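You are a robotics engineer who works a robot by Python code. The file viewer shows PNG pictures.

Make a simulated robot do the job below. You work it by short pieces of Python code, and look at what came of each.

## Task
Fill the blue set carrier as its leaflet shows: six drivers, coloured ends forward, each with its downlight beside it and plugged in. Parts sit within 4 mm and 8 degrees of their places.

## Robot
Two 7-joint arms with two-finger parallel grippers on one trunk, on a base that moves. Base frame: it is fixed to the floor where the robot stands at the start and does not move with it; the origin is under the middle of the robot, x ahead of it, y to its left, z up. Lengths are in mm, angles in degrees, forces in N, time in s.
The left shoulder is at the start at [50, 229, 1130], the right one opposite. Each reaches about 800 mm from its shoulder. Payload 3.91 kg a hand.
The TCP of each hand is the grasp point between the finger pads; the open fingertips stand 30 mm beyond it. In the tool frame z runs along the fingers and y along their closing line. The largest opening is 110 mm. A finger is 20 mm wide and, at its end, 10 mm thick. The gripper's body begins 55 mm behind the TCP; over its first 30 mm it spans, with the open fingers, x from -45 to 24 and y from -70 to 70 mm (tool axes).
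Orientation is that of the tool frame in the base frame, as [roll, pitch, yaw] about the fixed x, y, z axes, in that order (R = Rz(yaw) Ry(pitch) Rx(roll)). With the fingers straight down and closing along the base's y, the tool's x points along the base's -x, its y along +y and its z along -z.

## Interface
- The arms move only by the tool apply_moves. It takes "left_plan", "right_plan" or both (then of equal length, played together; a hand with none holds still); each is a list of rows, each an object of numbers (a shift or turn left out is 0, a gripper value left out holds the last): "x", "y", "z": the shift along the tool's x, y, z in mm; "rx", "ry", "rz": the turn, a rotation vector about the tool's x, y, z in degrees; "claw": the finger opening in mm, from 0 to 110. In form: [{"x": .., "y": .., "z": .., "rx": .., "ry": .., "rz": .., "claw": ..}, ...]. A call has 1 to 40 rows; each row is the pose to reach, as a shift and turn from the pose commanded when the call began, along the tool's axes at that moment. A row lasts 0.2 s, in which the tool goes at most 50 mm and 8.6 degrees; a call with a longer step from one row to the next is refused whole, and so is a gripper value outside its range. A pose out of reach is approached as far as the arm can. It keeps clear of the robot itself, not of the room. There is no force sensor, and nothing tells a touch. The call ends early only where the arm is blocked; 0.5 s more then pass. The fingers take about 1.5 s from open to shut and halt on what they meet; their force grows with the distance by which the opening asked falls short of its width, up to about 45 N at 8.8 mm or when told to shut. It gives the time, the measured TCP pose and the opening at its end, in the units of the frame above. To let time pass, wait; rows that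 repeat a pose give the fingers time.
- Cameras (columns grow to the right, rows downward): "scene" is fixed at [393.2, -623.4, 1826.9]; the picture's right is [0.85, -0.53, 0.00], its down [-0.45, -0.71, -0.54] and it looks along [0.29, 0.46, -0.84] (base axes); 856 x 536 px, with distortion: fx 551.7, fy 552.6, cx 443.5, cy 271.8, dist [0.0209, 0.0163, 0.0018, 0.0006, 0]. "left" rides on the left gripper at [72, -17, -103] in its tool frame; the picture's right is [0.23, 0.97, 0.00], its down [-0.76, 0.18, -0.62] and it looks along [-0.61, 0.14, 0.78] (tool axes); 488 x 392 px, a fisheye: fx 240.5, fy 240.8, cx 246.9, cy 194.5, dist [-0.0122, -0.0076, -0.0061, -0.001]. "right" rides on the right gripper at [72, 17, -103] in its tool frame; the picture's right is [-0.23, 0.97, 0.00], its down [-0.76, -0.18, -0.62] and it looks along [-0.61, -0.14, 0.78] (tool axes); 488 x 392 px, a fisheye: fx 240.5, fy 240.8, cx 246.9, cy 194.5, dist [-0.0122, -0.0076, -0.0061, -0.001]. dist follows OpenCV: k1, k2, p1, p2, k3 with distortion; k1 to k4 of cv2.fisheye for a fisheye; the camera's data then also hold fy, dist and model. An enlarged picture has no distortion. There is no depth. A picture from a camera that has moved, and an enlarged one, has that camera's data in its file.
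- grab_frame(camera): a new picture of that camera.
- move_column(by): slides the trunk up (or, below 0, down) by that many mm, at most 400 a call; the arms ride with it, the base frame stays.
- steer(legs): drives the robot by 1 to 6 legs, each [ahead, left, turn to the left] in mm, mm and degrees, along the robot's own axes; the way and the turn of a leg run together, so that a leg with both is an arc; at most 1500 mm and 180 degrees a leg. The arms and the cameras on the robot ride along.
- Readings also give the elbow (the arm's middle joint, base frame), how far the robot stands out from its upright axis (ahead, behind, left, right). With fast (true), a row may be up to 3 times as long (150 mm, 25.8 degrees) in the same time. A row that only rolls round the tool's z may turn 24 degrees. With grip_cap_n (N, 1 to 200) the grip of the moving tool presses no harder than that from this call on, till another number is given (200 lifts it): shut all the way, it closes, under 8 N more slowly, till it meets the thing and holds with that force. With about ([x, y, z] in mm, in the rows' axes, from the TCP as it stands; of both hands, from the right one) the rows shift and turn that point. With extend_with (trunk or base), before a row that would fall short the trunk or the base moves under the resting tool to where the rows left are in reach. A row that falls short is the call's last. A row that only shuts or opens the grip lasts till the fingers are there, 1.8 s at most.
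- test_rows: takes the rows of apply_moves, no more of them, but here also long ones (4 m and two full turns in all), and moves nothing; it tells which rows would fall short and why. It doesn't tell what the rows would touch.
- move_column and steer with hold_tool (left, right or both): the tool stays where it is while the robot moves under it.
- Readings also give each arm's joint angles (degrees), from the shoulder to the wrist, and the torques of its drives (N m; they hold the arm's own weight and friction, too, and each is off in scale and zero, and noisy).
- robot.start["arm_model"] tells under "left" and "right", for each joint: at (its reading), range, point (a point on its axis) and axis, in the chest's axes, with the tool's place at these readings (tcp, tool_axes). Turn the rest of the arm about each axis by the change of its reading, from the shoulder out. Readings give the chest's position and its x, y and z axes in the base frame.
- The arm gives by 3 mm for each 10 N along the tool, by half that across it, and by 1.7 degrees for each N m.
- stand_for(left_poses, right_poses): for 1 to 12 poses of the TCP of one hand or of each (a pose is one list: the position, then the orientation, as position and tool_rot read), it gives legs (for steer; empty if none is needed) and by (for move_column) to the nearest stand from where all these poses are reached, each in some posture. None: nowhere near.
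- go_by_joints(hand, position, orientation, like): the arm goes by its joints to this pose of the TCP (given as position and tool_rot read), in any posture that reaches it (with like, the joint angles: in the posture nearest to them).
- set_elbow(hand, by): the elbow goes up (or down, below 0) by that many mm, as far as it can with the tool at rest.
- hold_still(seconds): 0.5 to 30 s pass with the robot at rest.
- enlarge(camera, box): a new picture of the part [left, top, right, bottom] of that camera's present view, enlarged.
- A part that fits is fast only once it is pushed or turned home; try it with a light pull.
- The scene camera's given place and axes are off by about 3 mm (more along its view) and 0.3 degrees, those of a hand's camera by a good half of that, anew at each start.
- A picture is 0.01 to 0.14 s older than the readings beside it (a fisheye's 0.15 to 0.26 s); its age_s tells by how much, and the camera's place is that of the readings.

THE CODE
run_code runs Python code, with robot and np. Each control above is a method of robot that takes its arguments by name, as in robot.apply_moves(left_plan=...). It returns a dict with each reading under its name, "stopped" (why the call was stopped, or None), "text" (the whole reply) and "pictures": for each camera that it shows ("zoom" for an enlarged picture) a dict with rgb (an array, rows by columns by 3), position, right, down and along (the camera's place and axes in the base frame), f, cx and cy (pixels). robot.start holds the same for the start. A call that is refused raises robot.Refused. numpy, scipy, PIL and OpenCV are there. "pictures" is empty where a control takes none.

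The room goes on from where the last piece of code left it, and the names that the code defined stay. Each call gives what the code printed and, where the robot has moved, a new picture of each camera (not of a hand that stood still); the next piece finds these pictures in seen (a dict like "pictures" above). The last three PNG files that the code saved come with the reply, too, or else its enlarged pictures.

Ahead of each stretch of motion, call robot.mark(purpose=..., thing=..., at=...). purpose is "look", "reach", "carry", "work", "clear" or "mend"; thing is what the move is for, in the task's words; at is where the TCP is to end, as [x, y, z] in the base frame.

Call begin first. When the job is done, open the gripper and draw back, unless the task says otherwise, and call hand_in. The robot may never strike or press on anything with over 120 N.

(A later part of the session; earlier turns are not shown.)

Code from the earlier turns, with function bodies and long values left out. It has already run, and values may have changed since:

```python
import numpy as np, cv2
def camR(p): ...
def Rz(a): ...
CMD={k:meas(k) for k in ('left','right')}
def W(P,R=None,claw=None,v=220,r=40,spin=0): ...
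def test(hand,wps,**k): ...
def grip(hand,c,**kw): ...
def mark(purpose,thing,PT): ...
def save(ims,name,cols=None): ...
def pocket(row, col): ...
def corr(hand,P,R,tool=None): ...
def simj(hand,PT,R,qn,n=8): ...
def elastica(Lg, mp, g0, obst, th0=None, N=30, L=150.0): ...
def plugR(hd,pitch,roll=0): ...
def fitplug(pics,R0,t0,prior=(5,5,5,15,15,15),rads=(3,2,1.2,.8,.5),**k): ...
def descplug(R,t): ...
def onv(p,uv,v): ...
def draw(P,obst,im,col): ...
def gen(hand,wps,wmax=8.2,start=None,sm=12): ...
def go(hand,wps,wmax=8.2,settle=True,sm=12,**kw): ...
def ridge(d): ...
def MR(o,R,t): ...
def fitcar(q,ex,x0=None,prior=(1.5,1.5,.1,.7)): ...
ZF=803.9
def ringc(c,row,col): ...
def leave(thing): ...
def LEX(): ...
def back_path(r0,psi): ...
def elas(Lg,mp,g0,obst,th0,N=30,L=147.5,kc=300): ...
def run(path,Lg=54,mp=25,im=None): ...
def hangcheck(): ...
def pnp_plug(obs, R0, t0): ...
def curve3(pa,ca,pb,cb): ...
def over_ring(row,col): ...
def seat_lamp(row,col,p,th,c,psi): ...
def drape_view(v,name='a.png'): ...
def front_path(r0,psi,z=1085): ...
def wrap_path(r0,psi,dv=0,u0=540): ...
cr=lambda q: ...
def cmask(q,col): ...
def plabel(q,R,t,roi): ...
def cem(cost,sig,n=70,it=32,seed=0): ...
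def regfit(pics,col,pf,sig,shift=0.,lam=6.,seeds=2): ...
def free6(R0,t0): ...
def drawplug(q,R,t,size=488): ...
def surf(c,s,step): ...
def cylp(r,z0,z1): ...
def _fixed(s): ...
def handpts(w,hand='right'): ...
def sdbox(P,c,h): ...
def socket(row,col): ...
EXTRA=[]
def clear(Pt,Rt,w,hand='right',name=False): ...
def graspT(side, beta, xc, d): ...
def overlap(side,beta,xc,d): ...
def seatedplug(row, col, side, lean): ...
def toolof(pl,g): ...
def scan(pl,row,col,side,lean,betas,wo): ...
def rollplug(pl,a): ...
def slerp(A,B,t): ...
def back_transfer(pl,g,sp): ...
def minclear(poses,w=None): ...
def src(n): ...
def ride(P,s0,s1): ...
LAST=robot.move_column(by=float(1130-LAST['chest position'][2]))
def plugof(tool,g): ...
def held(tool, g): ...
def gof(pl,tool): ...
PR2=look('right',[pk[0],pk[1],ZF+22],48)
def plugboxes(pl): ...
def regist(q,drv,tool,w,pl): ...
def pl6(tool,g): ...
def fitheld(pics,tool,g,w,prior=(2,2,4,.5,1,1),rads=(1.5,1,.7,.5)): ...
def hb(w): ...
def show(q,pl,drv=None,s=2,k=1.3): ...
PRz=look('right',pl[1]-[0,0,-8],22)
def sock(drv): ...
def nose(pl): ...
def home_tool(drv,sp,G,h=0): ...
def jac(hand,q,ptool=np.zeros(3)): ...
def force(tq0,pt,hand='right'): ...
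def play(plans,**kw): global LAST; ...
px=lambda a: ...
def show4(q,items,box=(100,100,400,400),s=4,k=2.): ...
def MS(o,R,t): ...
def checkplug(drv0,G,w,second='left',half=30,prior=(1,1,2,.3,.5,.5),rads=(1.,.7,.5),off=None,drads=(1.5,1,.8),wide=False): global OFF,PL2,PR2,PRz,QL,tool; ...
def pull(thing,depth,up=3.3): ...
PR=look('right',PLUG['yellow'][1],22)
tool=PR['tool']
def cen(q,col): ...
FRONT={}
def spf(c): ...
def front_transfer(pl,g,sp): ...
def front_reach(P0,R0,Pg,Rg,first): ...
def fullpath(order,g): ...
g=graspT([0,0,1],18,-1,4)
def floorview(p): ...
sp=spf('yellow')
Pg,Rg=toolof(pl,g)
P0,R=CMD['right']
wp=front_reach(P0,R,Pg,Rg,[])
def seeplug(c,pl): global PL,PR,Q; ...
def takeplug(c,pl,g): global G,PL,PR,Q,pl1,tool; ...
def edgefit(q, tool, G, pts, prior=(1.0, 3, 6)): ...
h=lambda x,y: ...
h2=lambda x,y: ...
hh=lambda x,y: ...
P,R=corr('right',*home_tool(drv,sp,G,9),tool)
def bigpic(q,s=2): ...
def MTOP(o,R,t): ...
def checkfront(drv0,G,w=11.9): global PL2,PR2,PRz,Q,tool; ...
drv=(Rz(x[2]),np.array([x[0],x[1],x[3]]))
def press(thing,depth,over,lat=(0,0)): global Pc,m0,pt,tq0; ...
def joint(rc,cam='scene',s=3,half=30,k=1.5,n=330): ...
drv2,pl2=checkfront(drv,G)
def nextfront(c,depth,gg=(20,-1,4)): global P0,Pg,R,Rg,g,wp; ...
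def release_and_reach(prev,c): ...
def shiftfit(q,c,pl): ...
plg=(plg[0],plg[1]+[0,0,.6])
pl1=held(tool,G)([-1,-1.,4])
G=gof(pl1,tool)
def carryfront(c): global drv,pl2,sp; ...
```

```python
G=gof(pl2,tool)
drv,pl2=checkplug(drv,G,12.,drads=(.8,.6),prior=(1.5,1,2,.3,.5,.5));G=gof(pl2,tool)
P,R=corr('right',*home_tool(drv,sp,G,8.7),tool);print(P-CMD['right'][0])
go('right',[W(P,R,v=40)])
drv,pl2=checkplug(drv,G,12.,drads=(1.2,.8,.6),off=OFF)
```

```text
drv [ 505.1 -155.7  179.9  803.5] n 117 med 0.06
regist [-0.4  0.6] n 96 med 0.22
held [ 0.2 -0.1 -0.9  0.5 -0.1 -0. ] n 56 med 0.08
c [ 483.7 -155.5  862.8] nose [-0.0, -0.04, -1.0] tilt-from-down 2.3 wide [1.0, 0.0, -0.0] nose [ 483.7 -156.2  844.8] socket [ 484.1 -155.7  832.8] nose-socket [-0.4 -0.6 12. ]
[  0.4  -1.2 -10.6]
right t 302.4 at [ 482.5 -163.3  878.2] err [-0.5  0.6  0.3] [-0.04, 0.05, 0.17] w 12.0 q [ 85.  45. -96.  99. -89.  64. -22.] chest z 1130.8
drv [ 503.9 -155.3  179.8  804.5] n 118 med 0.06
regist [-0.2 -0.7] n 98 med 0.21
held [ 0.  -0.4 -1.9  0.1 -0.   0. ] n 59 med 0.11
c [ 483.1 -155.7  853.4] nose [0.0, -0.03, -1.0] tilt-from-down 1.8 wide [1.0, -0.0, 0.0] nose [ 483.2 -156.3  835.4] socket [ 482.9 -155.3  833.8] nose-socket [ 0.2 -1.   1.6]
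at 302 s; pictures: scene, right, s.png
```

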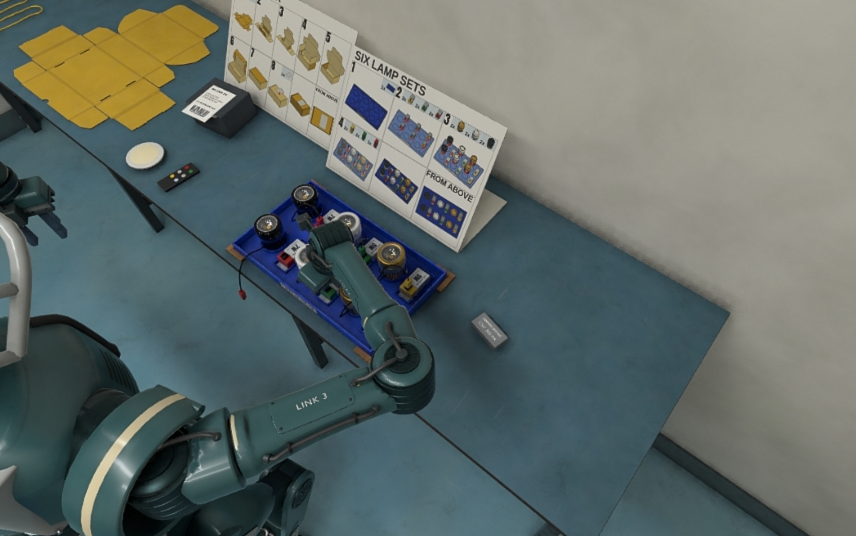

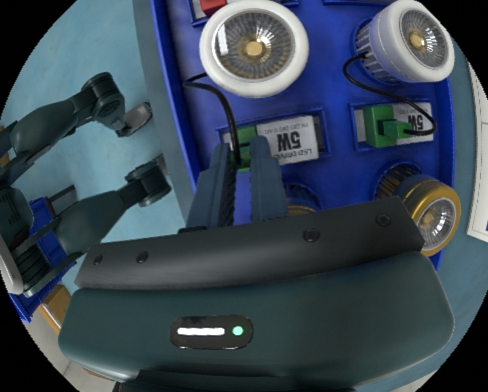

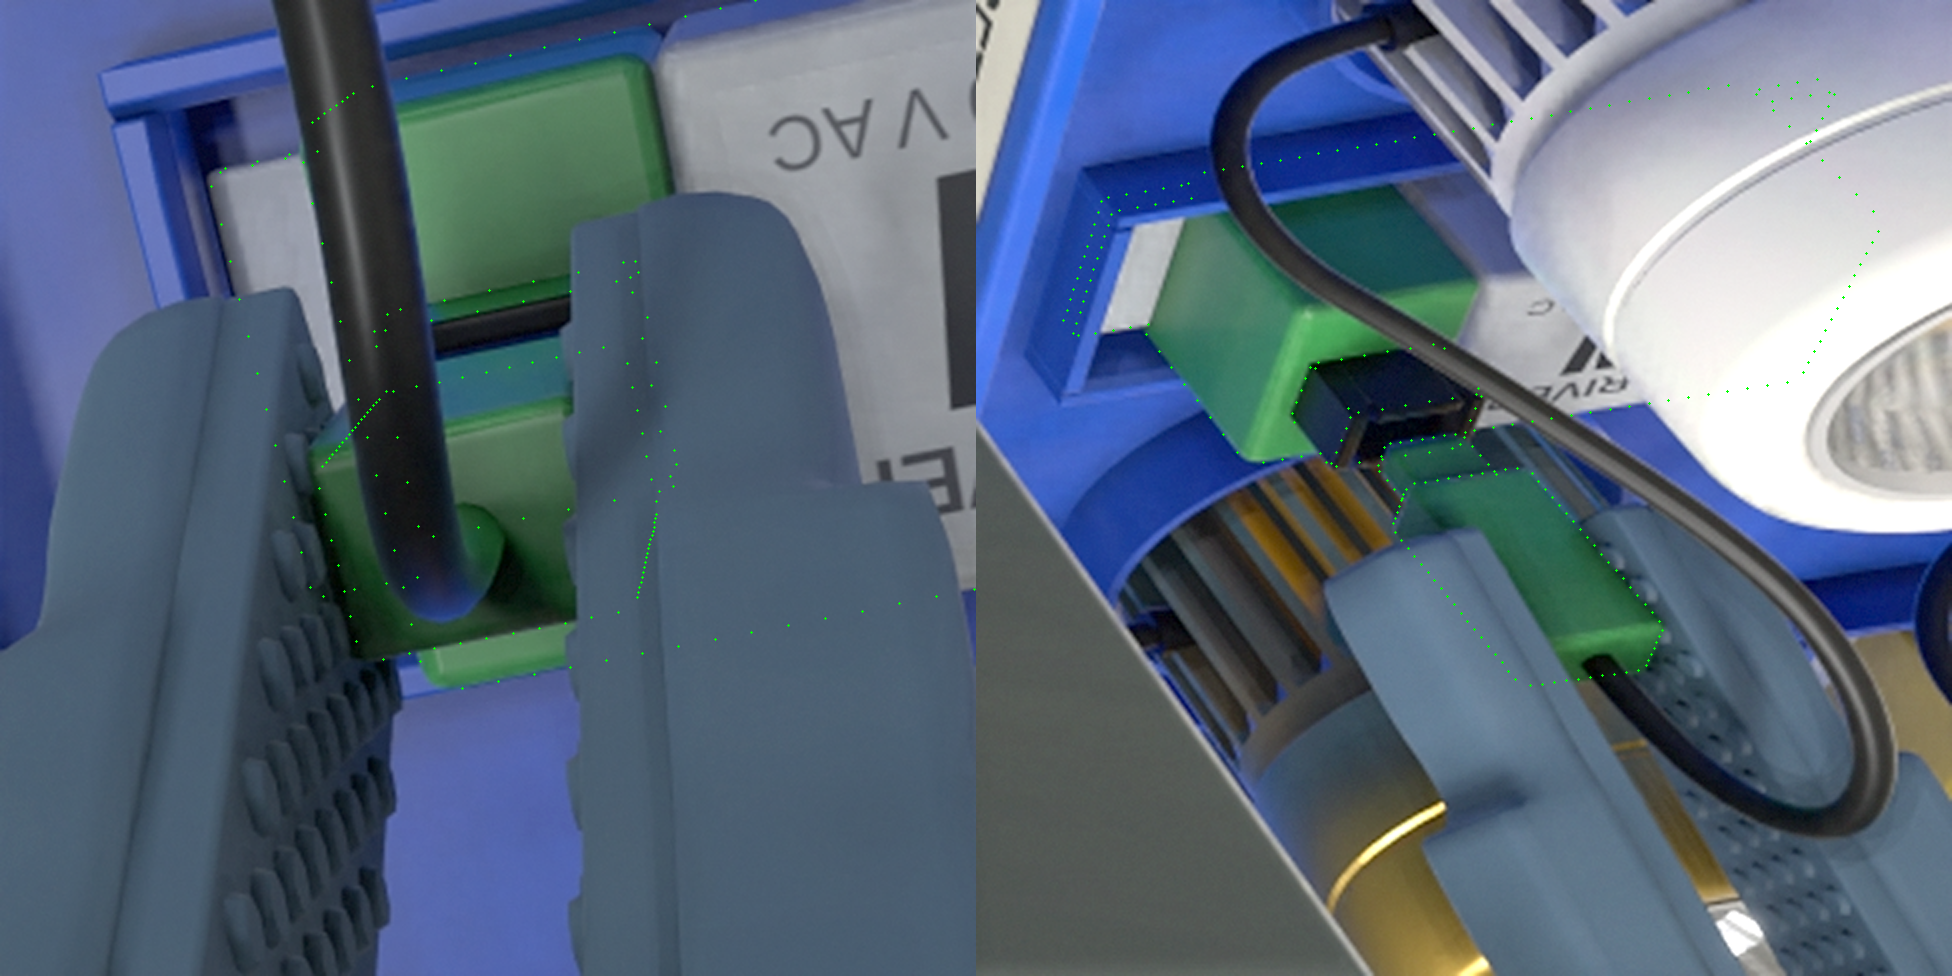

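```python
G0=gof(held(tool,G)([-.5,0,1.5]),tool)
drv,pl2=checkfront(drv,G0,12.)
```

```text
drv [ 503.9 -155.3  179.8  804.6] n 93 med 0.03
held [ 0.   0.3 -0.6 -0.   0.   0. ] n 14 med 0.03
c [ 483.  -155.   853.9] nose [0.0, 0.02, -1.0] tilt-from-down 1.0 wide [1.0, -0.0, 0.0] nose [ 483.1 -154.7  835.9] socket [ 482.9 -155.3  833.9] nose-socket [0.2 0.5 2. ]
at 302 s; pictures: s.png
```

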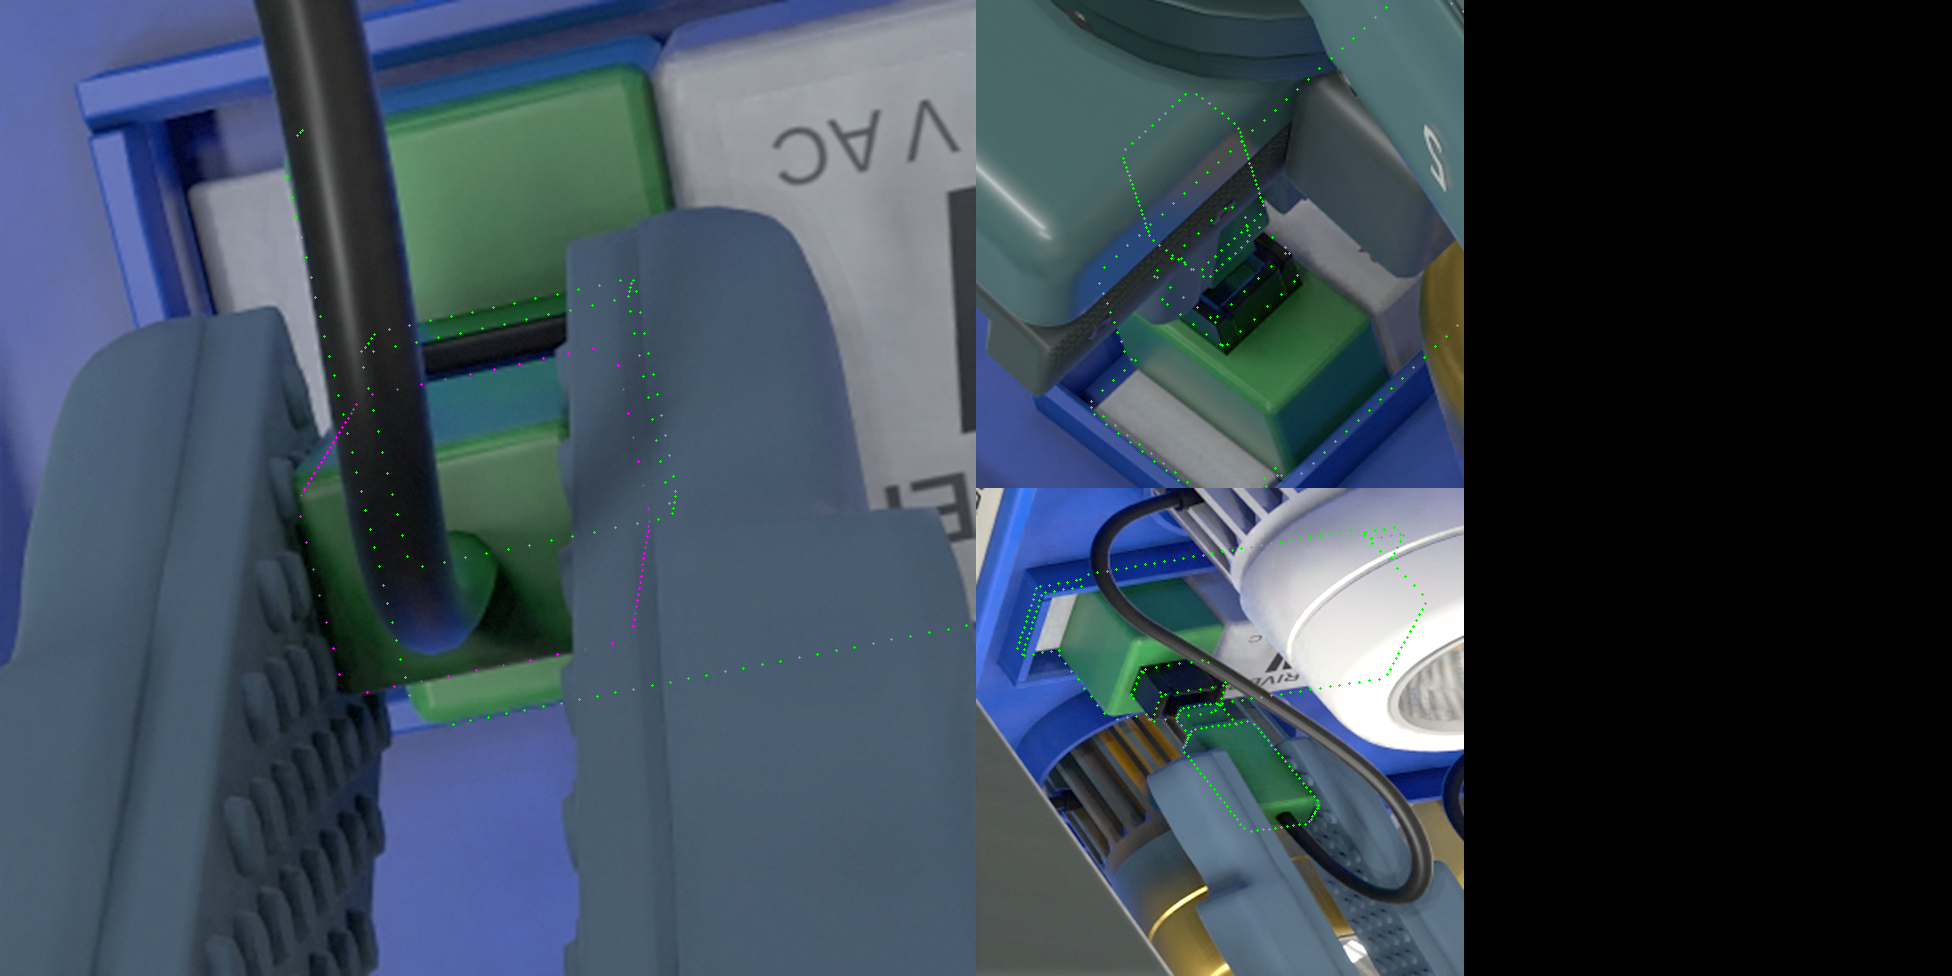

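```python
G=gof(pl2,tool)
press('green plug into the front green driver',9,14,(-.1,-.4))
J1=joint((0,1));JL=joint((0,1),'left',half=16,n=330,k=2)
save([J1,JL],'s2.png',2)
drv2,pl2=checkfront(drv,G,12.)
```

```text
right t 304.3 at [ 484.  -162.5  868.1] err [ 1.   1.8 13.2] [0.46, -0.33, 0.14] w 12.0 q [ 83.  45. -96.  99. -90.  62. -23.] chest z 1131.4
moved [  1.4   0.8 -10.1]
F [-3.4 -2.7 20.7] resid 0.64
drv [ 504.5 -154.9  179.9  804.6] n 75 med 0.02
held [ 0.  -0.   0.3  0.  -0.   0. ] n 12 med 0.03
c [ 484.2 -154.7  844.6] nose [0.01, 0.03, -1.0] tilt-from-down 1.9 wide [1.0, 0.0, 0.01] nose [ 484.4 -154.1  826.6] socket [ 483.5 -154.8  833.9] nose-socket [ 0.8  0.7 -7.3]
at 304 s; pictures: scene, right, s2.png, s.png
```

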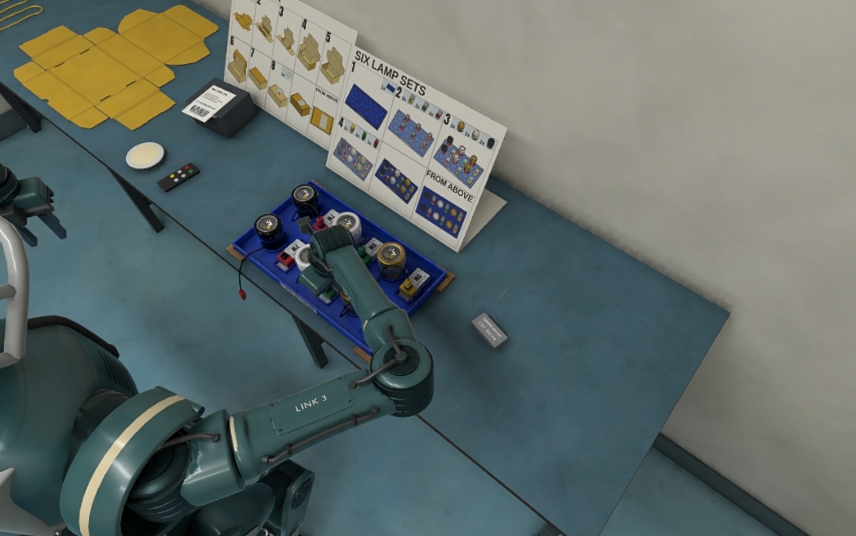

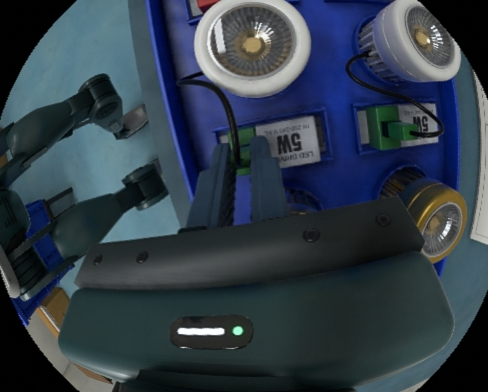

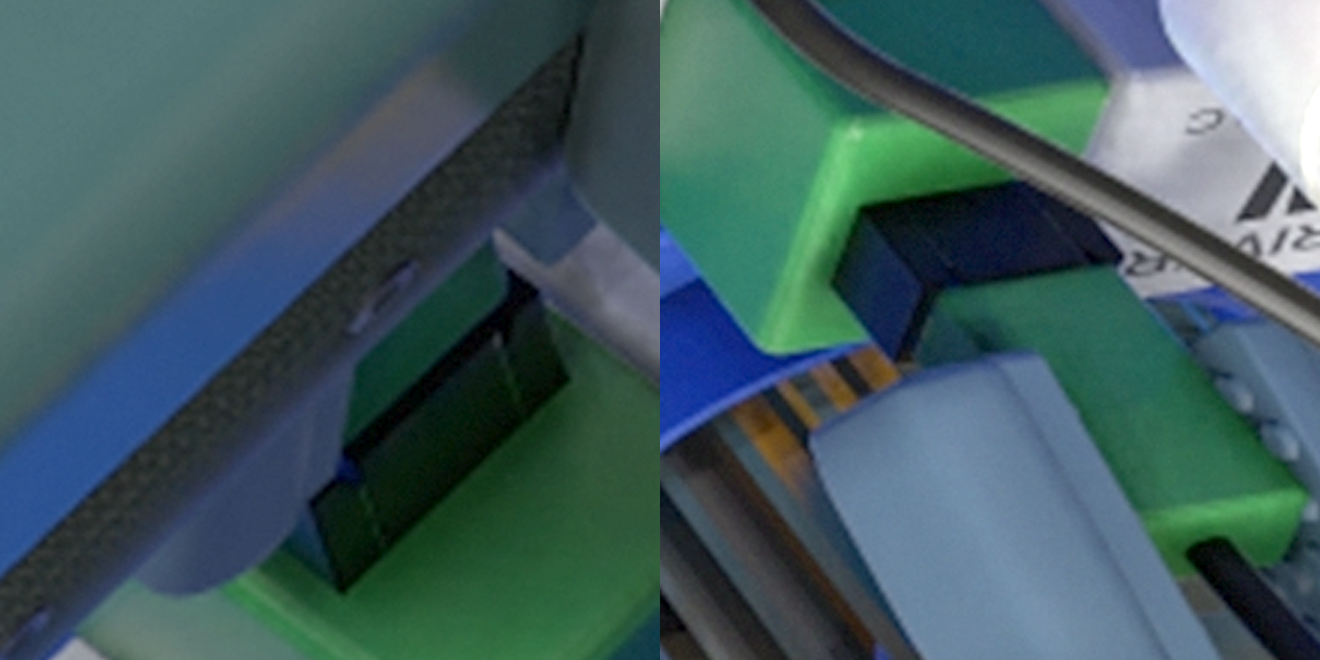

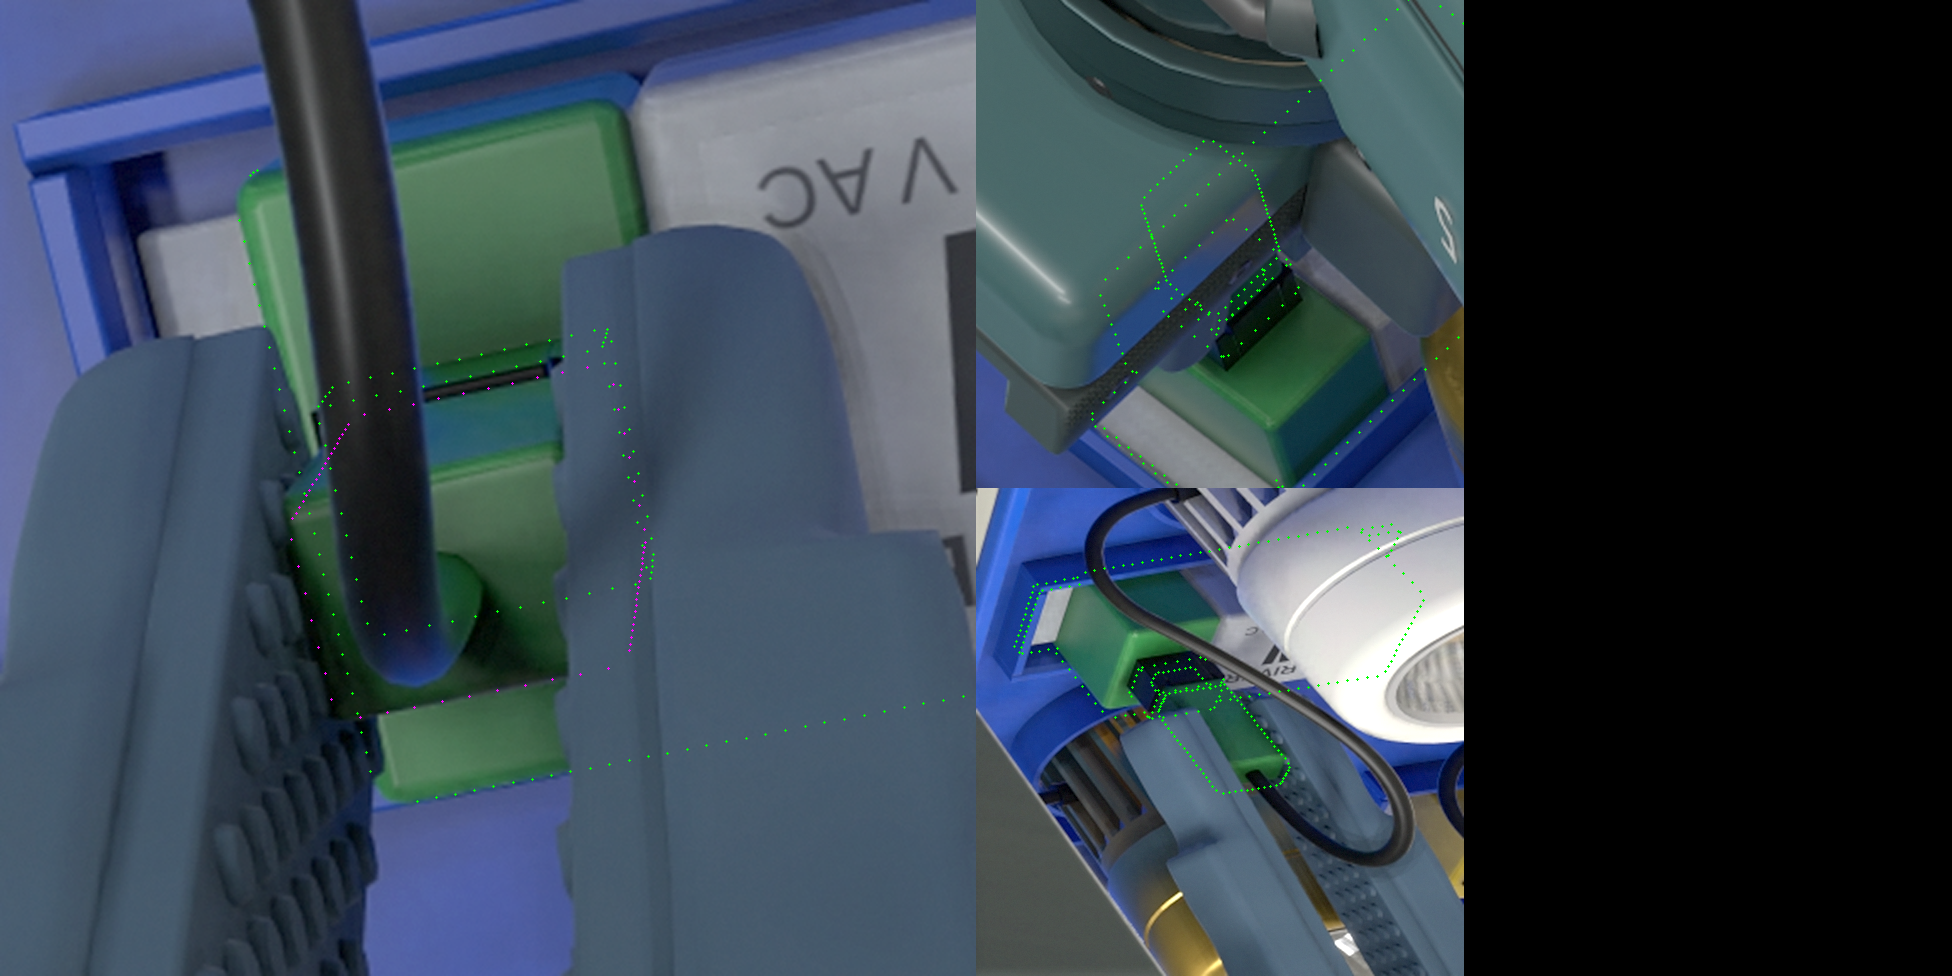

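```python
pull('green plug',9.6,3.6)
save([J1,joint((0,1)),JL,joint((0,1),'left',half=16,n=330,k=2)],'s2.png',2)
EXTRA[:]=[(np.array([470,-250,850]),np.array([25,28,36])),(np.array([470,-115,850]),np.array([25,23,36]))]
nextfront('red',9.4)
```

```text
right t 305.6 at [ 483.2 -163.2  871. ] err [ 0.2  1.1 -0.9] [0.06, 0.05, 0.27] w 12.0 q [ 84.  45. -96.  99. -89.  64. -22.] chest z 1131.0
moved [ 0.7  0.1 -7.2]
F [ 1.1  2.8 -2.6] resid 0.34
[(6.1, 'sock01'), (4.5, 'sock01'), (9.1, 'x1'), (14.7, 'x1'), (16.7, 'x1'), (21.5, 'x1'), (16.5, 'x1'), (11.8, 'x1'), (15.3, 'x1'), (23.7, 'x1'), (38.4, 'x1'), (52.7, 'x1'), (54.9, 'tray'), (50.8, 'tray'), (48.1, 'table'), (37.3, 'table'), (19.7, 'table'), (16.4, 'table'), (17.3, 'table')]
19 rows: every row is in reach
39 rows: every row is in reach
at 306 s; pictures: scene, s2.png
```

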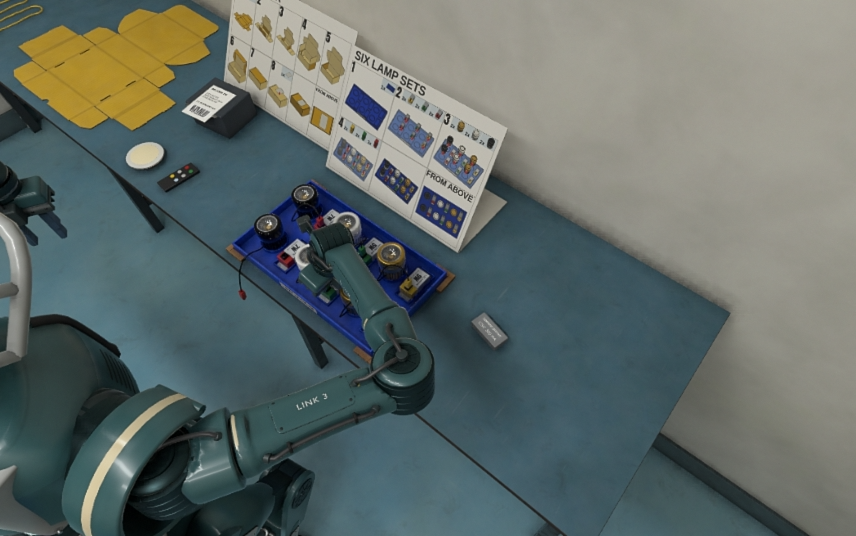

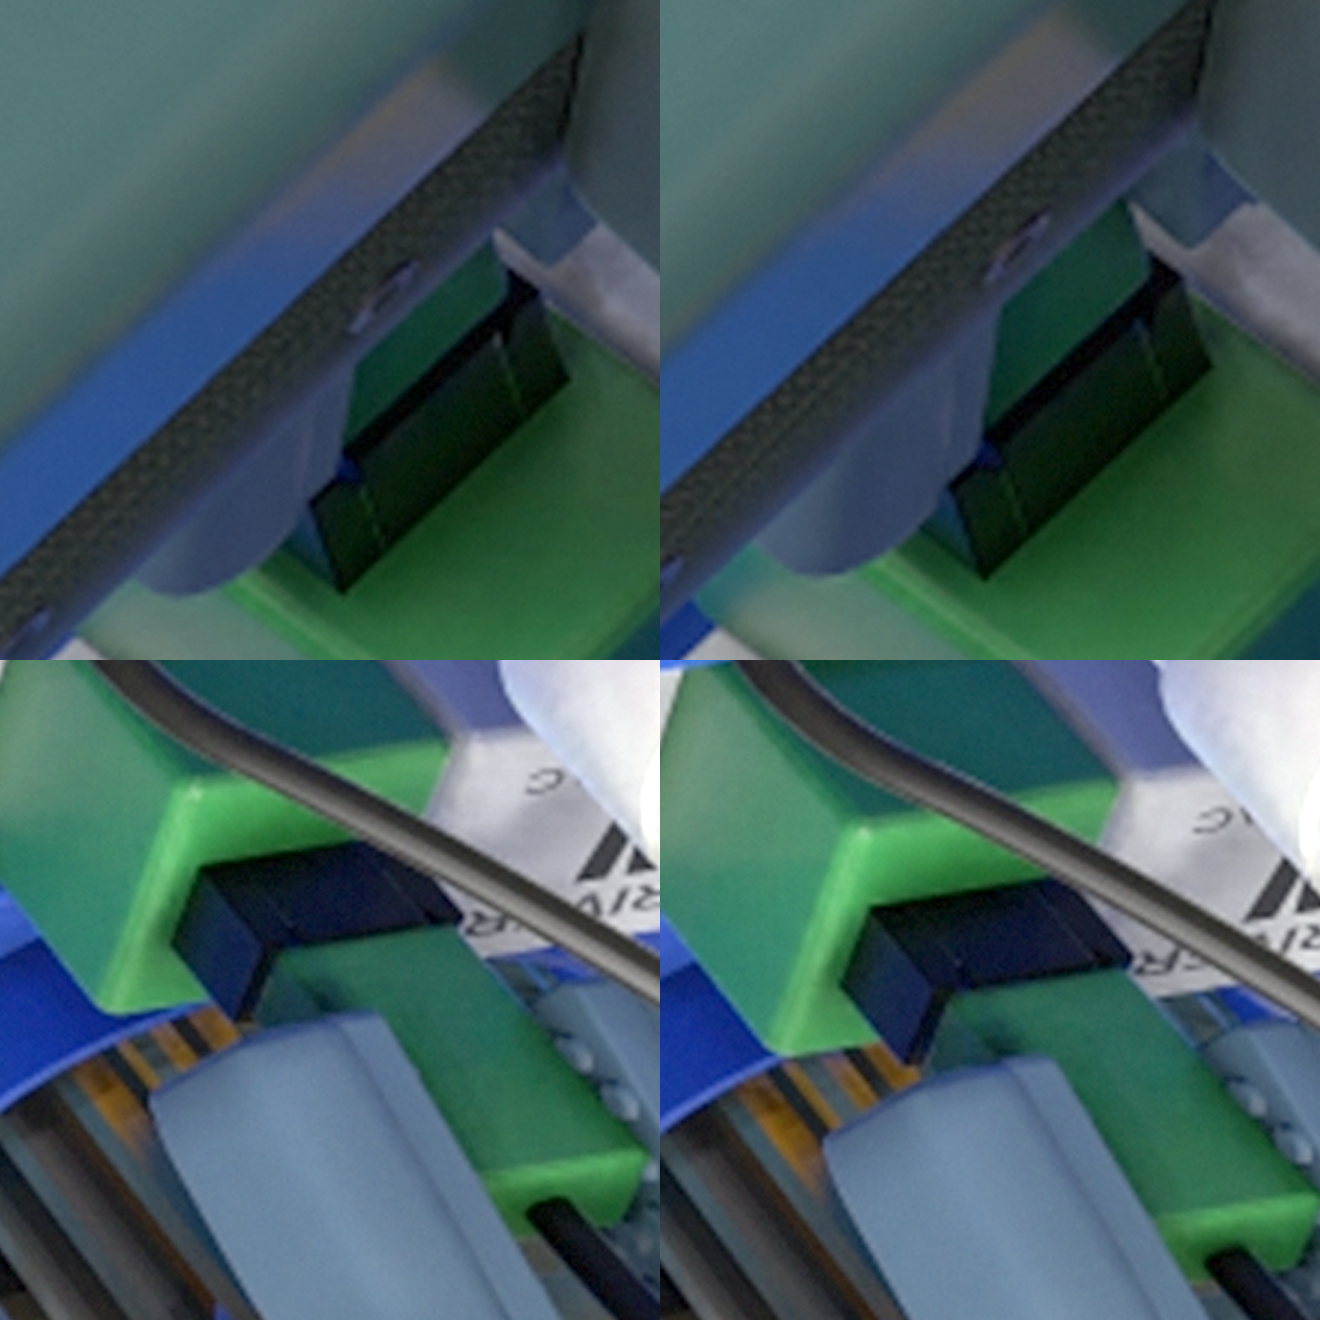

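```python
release_and_reach('green','red')
plg=shiftfit(PR,'red',FRONT['red']);plg=(plg[0],plg[1]+[0,0,.6])
save([drawplug(PR,*plg),joint((0,1))[:488,:488]],'s0.png',2)
```

```text
right t 306.1 at [ 483.8 -163.3  869.7] err [0.8 1.  1.2] [0.06, -0.04, 0.24] w 12.0 q [ 83.  45. -96.  99. -90.  63. -22.] chest z 1131.2
right t 307.0 at [ 482.1 -162.8  868.1] err [-0.9  1.5 -0.4] [0.06, -0.04, 0.24] w 20.9 q [ 83.  45. -96.  99. -90.  63. -22.] chest z 1131.1
right t 310.9 at [371.6  44.8 789.1] err [ 0.4  1.1 -0.5] [-0.27, 0.13, 0.02] w 25.5 q [  78.   -4. -104.   78. -110.   77.  106.] chest z 1131.4
shift [ 0.7 -1.  -0.6]
at 311 s; pictures: scene, right, s.png, s0.png
```

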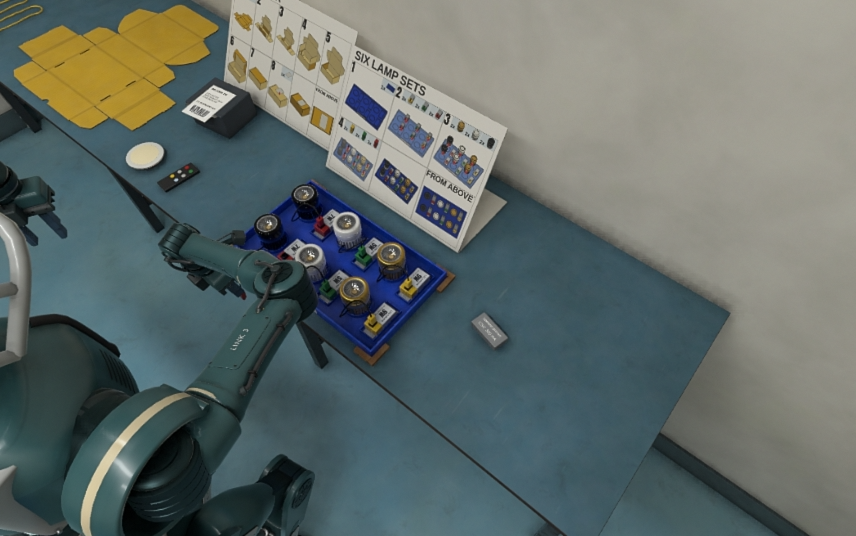

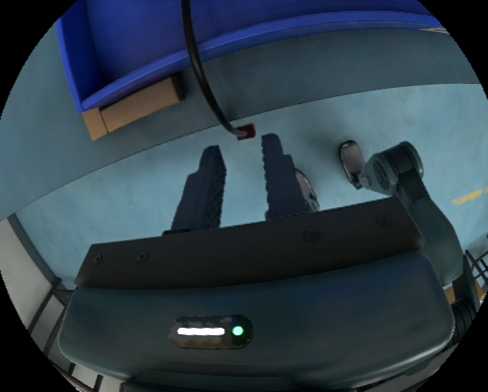

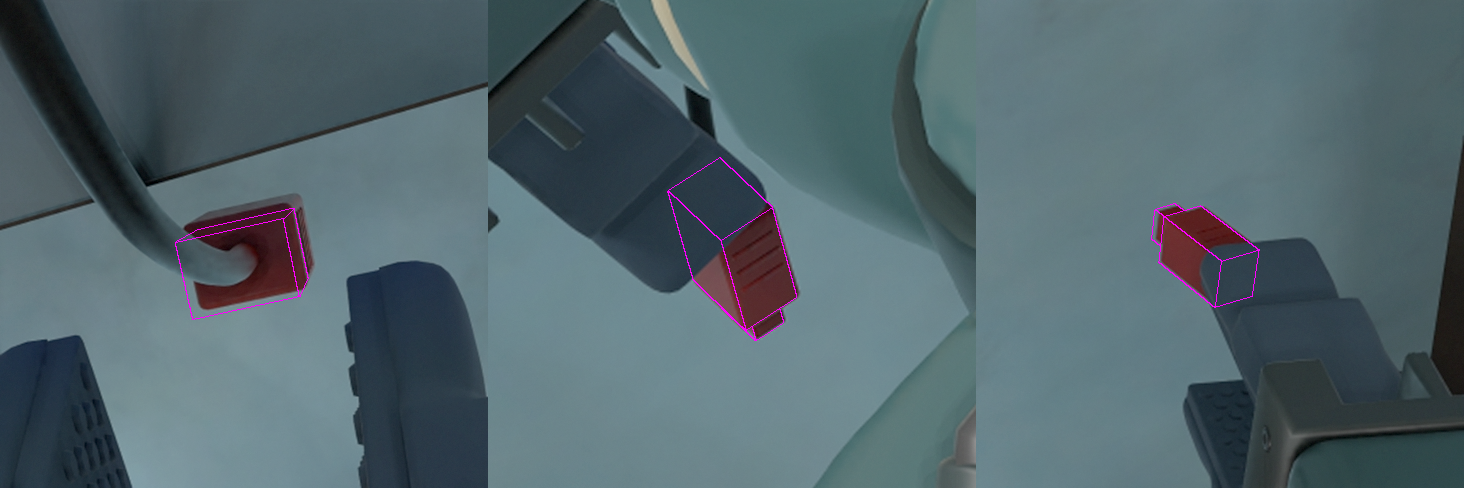

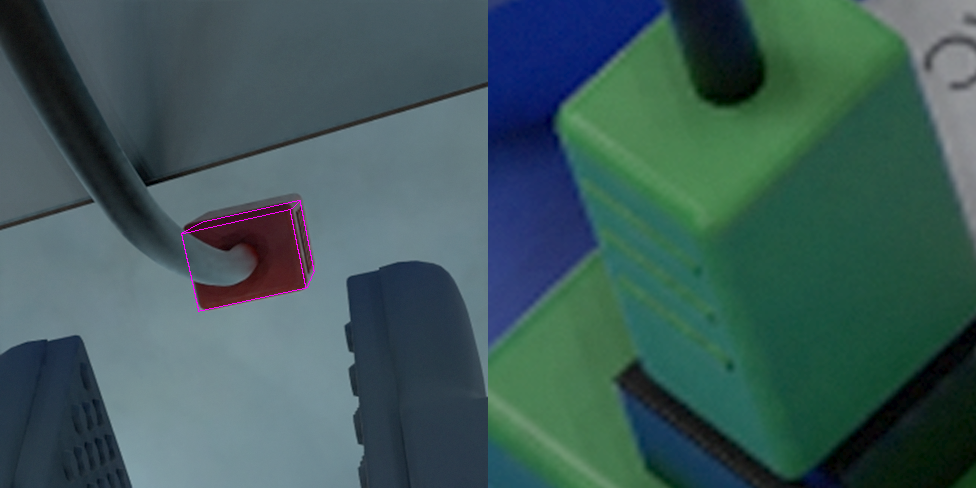

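```python
takeplug('red',plg,g)
assert 10.5<LAST['right_width']<13
pl1=held(tool,G)([-1,-1.,3]);G=gof(pl1,tool)
carryfront('red')
save([show(PR2,pl2,drv)],'s2.png',1)
```

```text
(np.float64(14.4), 'table') [ 0.2 -1.1  0.5]
right t 312.2 at [378.5  41.8 753.8] err [-0.2  0.6 -0.9] [-0.32, 0.05, -0.0] w 24.4 q [  74.   -4. -107.   74. -113.   73.  104.] chest z 1131.4
right t 313.0 at [378.6  41.9 753.7] err [-0.2  0.7 -1. ] [-0.32, 0.05, -0.0] w 11.6 q [  74.   -4. -107.   73. -113.   73.  104.] chest z 1131.4
[-25.1   0.    8.4] [-25.4  -0.    8.9]
((np.float64(13.2), 'table'), 2, 17) (np.float64(4.0), 'sock00')
17 rows: every row is in reach
right t 317.0 at [482.7 -30.6 887.9] err [-0.   1.1  0.3] [-0.1, 0.0, -0.2] w 11.6 q [ 86.  21. -95.  83. -89.  66. -14.] chest z 1131.3
drv [505.3 -24.7 179.5 800.4] n 94 med 0.07
held [-0.  -0.7  1.4  0.   0.  -0. ] n 8 med 0.02
c [482.4 -25.4 863.9] nose [0.0, 0.02, -1.0] tilt-from-down 1.3 wide [1.0, -0.0, 0.0] nose [482.4 -25.  846. ] socket [484.3 -24.5 829.7] nose-socket [-1.9 -0.4 16.2]
at 317 s; pictures: scene, right, s.png, s2.png
```

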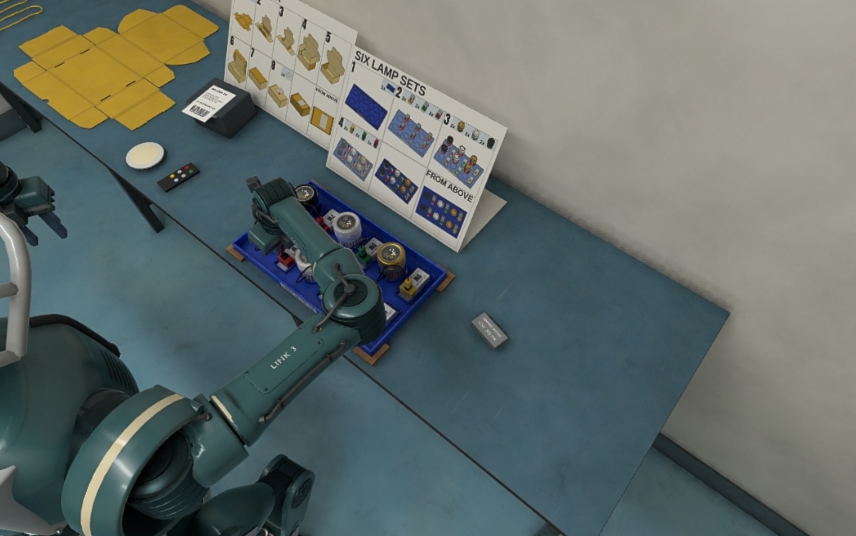

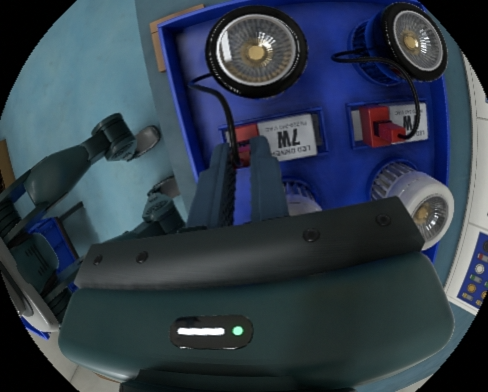

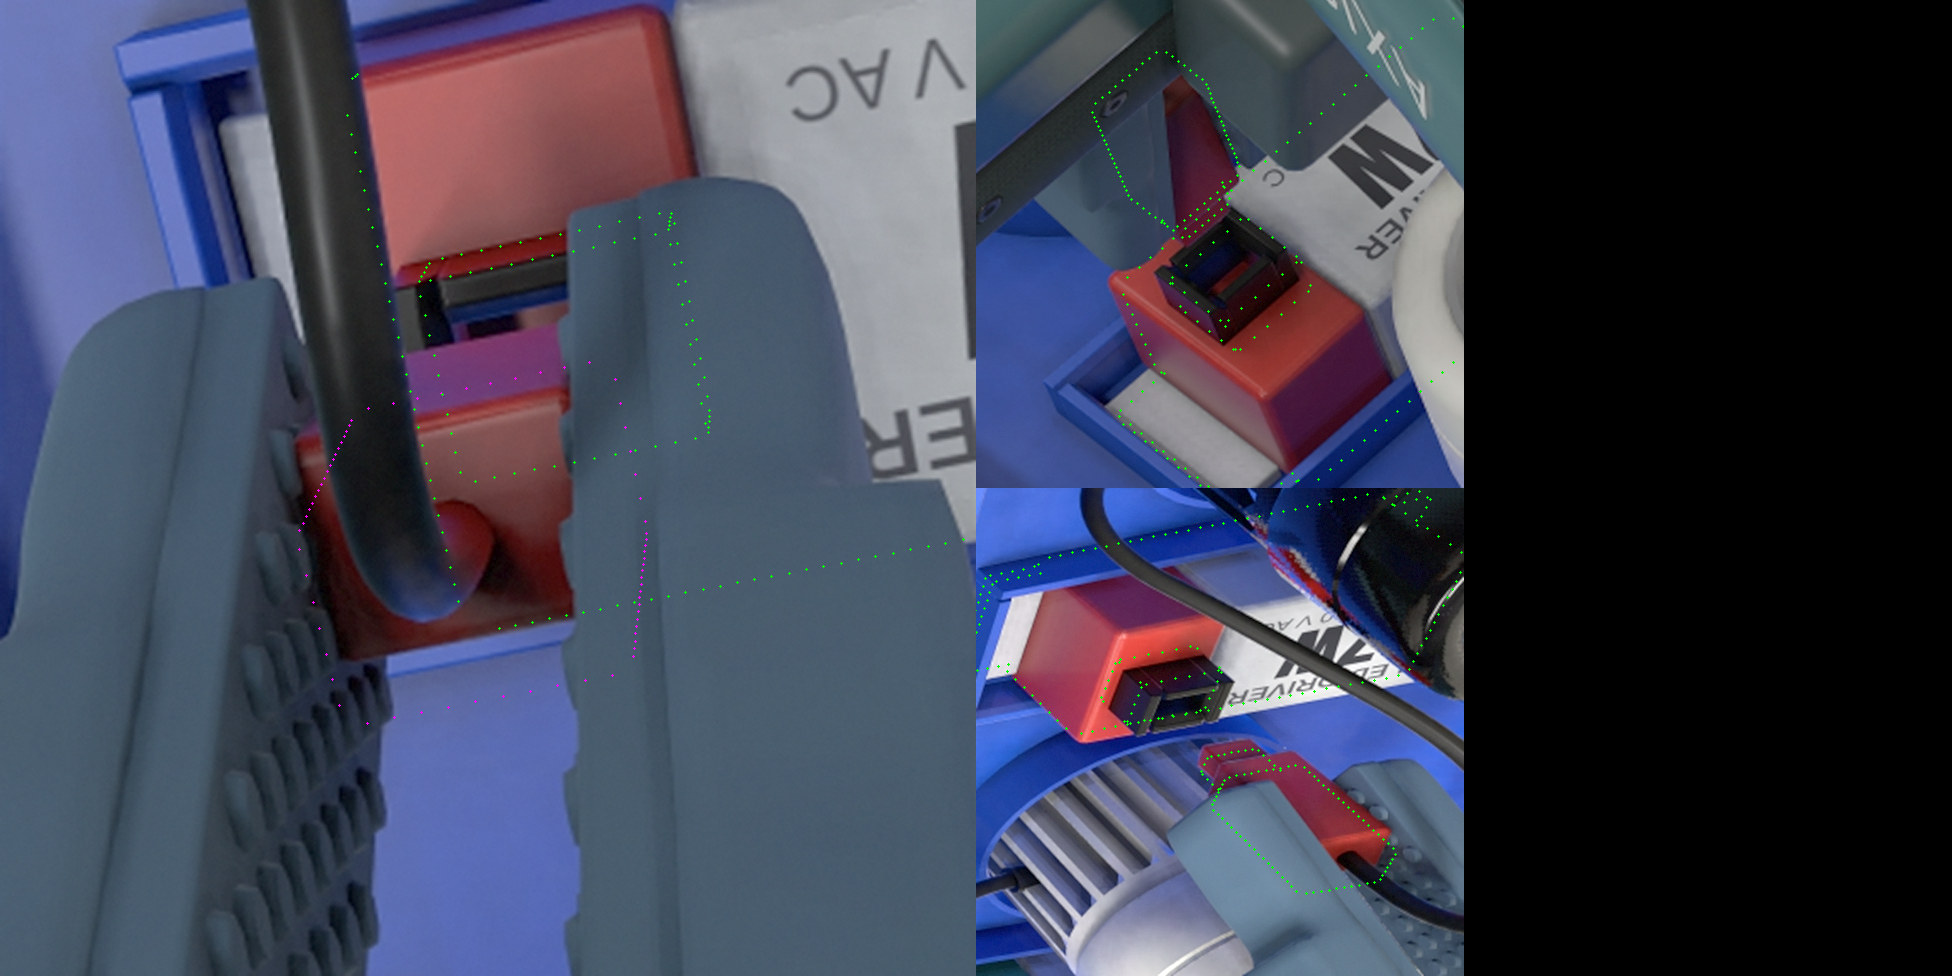

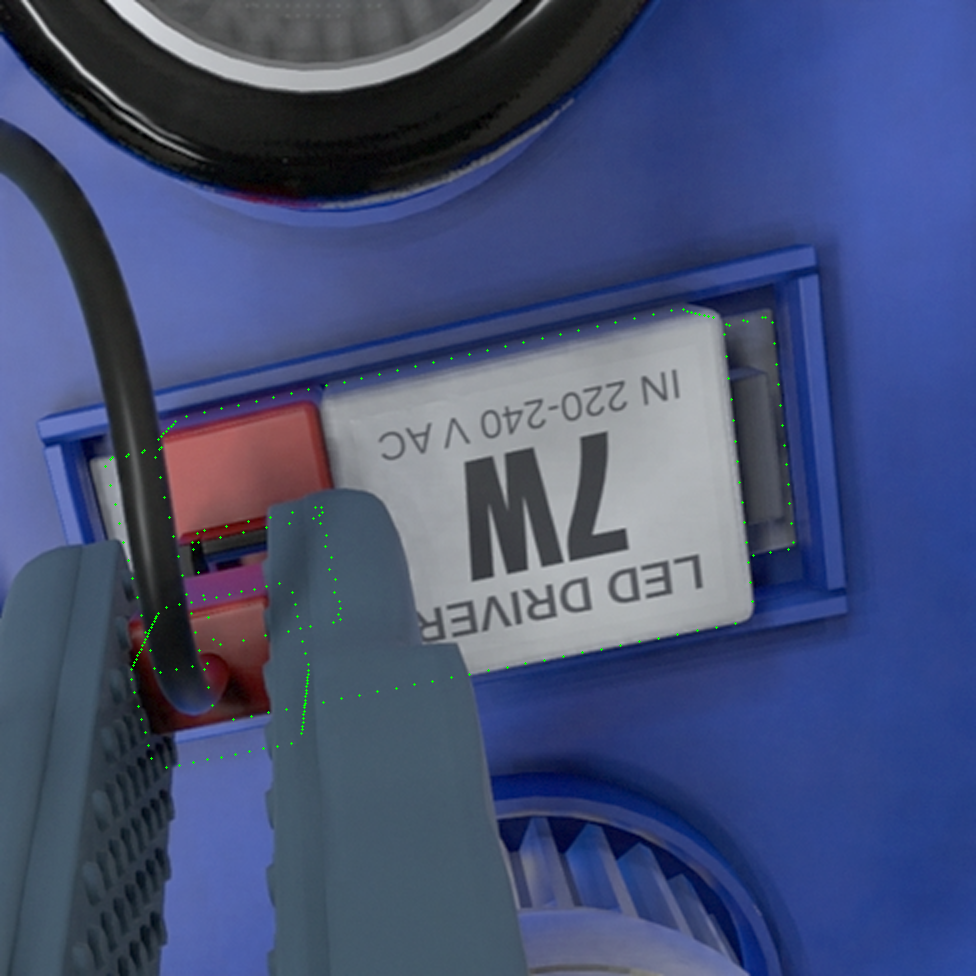

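```python
plm=edgefit(PRz,tool,G,[((10.8,-4.5),h2(500,336)),((-10.8,4.5),h2(500,633))],prior=(.3,3,6));G=gof(plm,tool)
drv,pl2=checkplug((Rz(180),np.array([504.2,-23.7,804.])),G,11.6,drads=(1.,.7,.5),prior=(1.5,1,2,.3,.5,.5),rads=(.8,.6,.5))
save([show(PR2,pl2,drv)],'s2.png',1)
```

```text
edgefit [ 0.   1.7 -0.7] [-0. -0.]
drv [504.6 -23.9 180.  804.6] n 113 med 0.09
regist [-0.5 -0.2] n 113 med 0.20
held [ 0.9  0.  -0.2 -0.1  0.1  0. ] n 54 med 0.09
c [482.2 -22.9 863.1] nose [-0.0, -0.02, -1.0] tilt-from-down 1.1 wide [1.0, -0.0, -0.0] nose [482.2 -23.2 845.1] socket [483.6 -24.  833.9] nose-socket [-1.4  0.7 11.2]
at 317 s; pictures: s.png, s2.png
```

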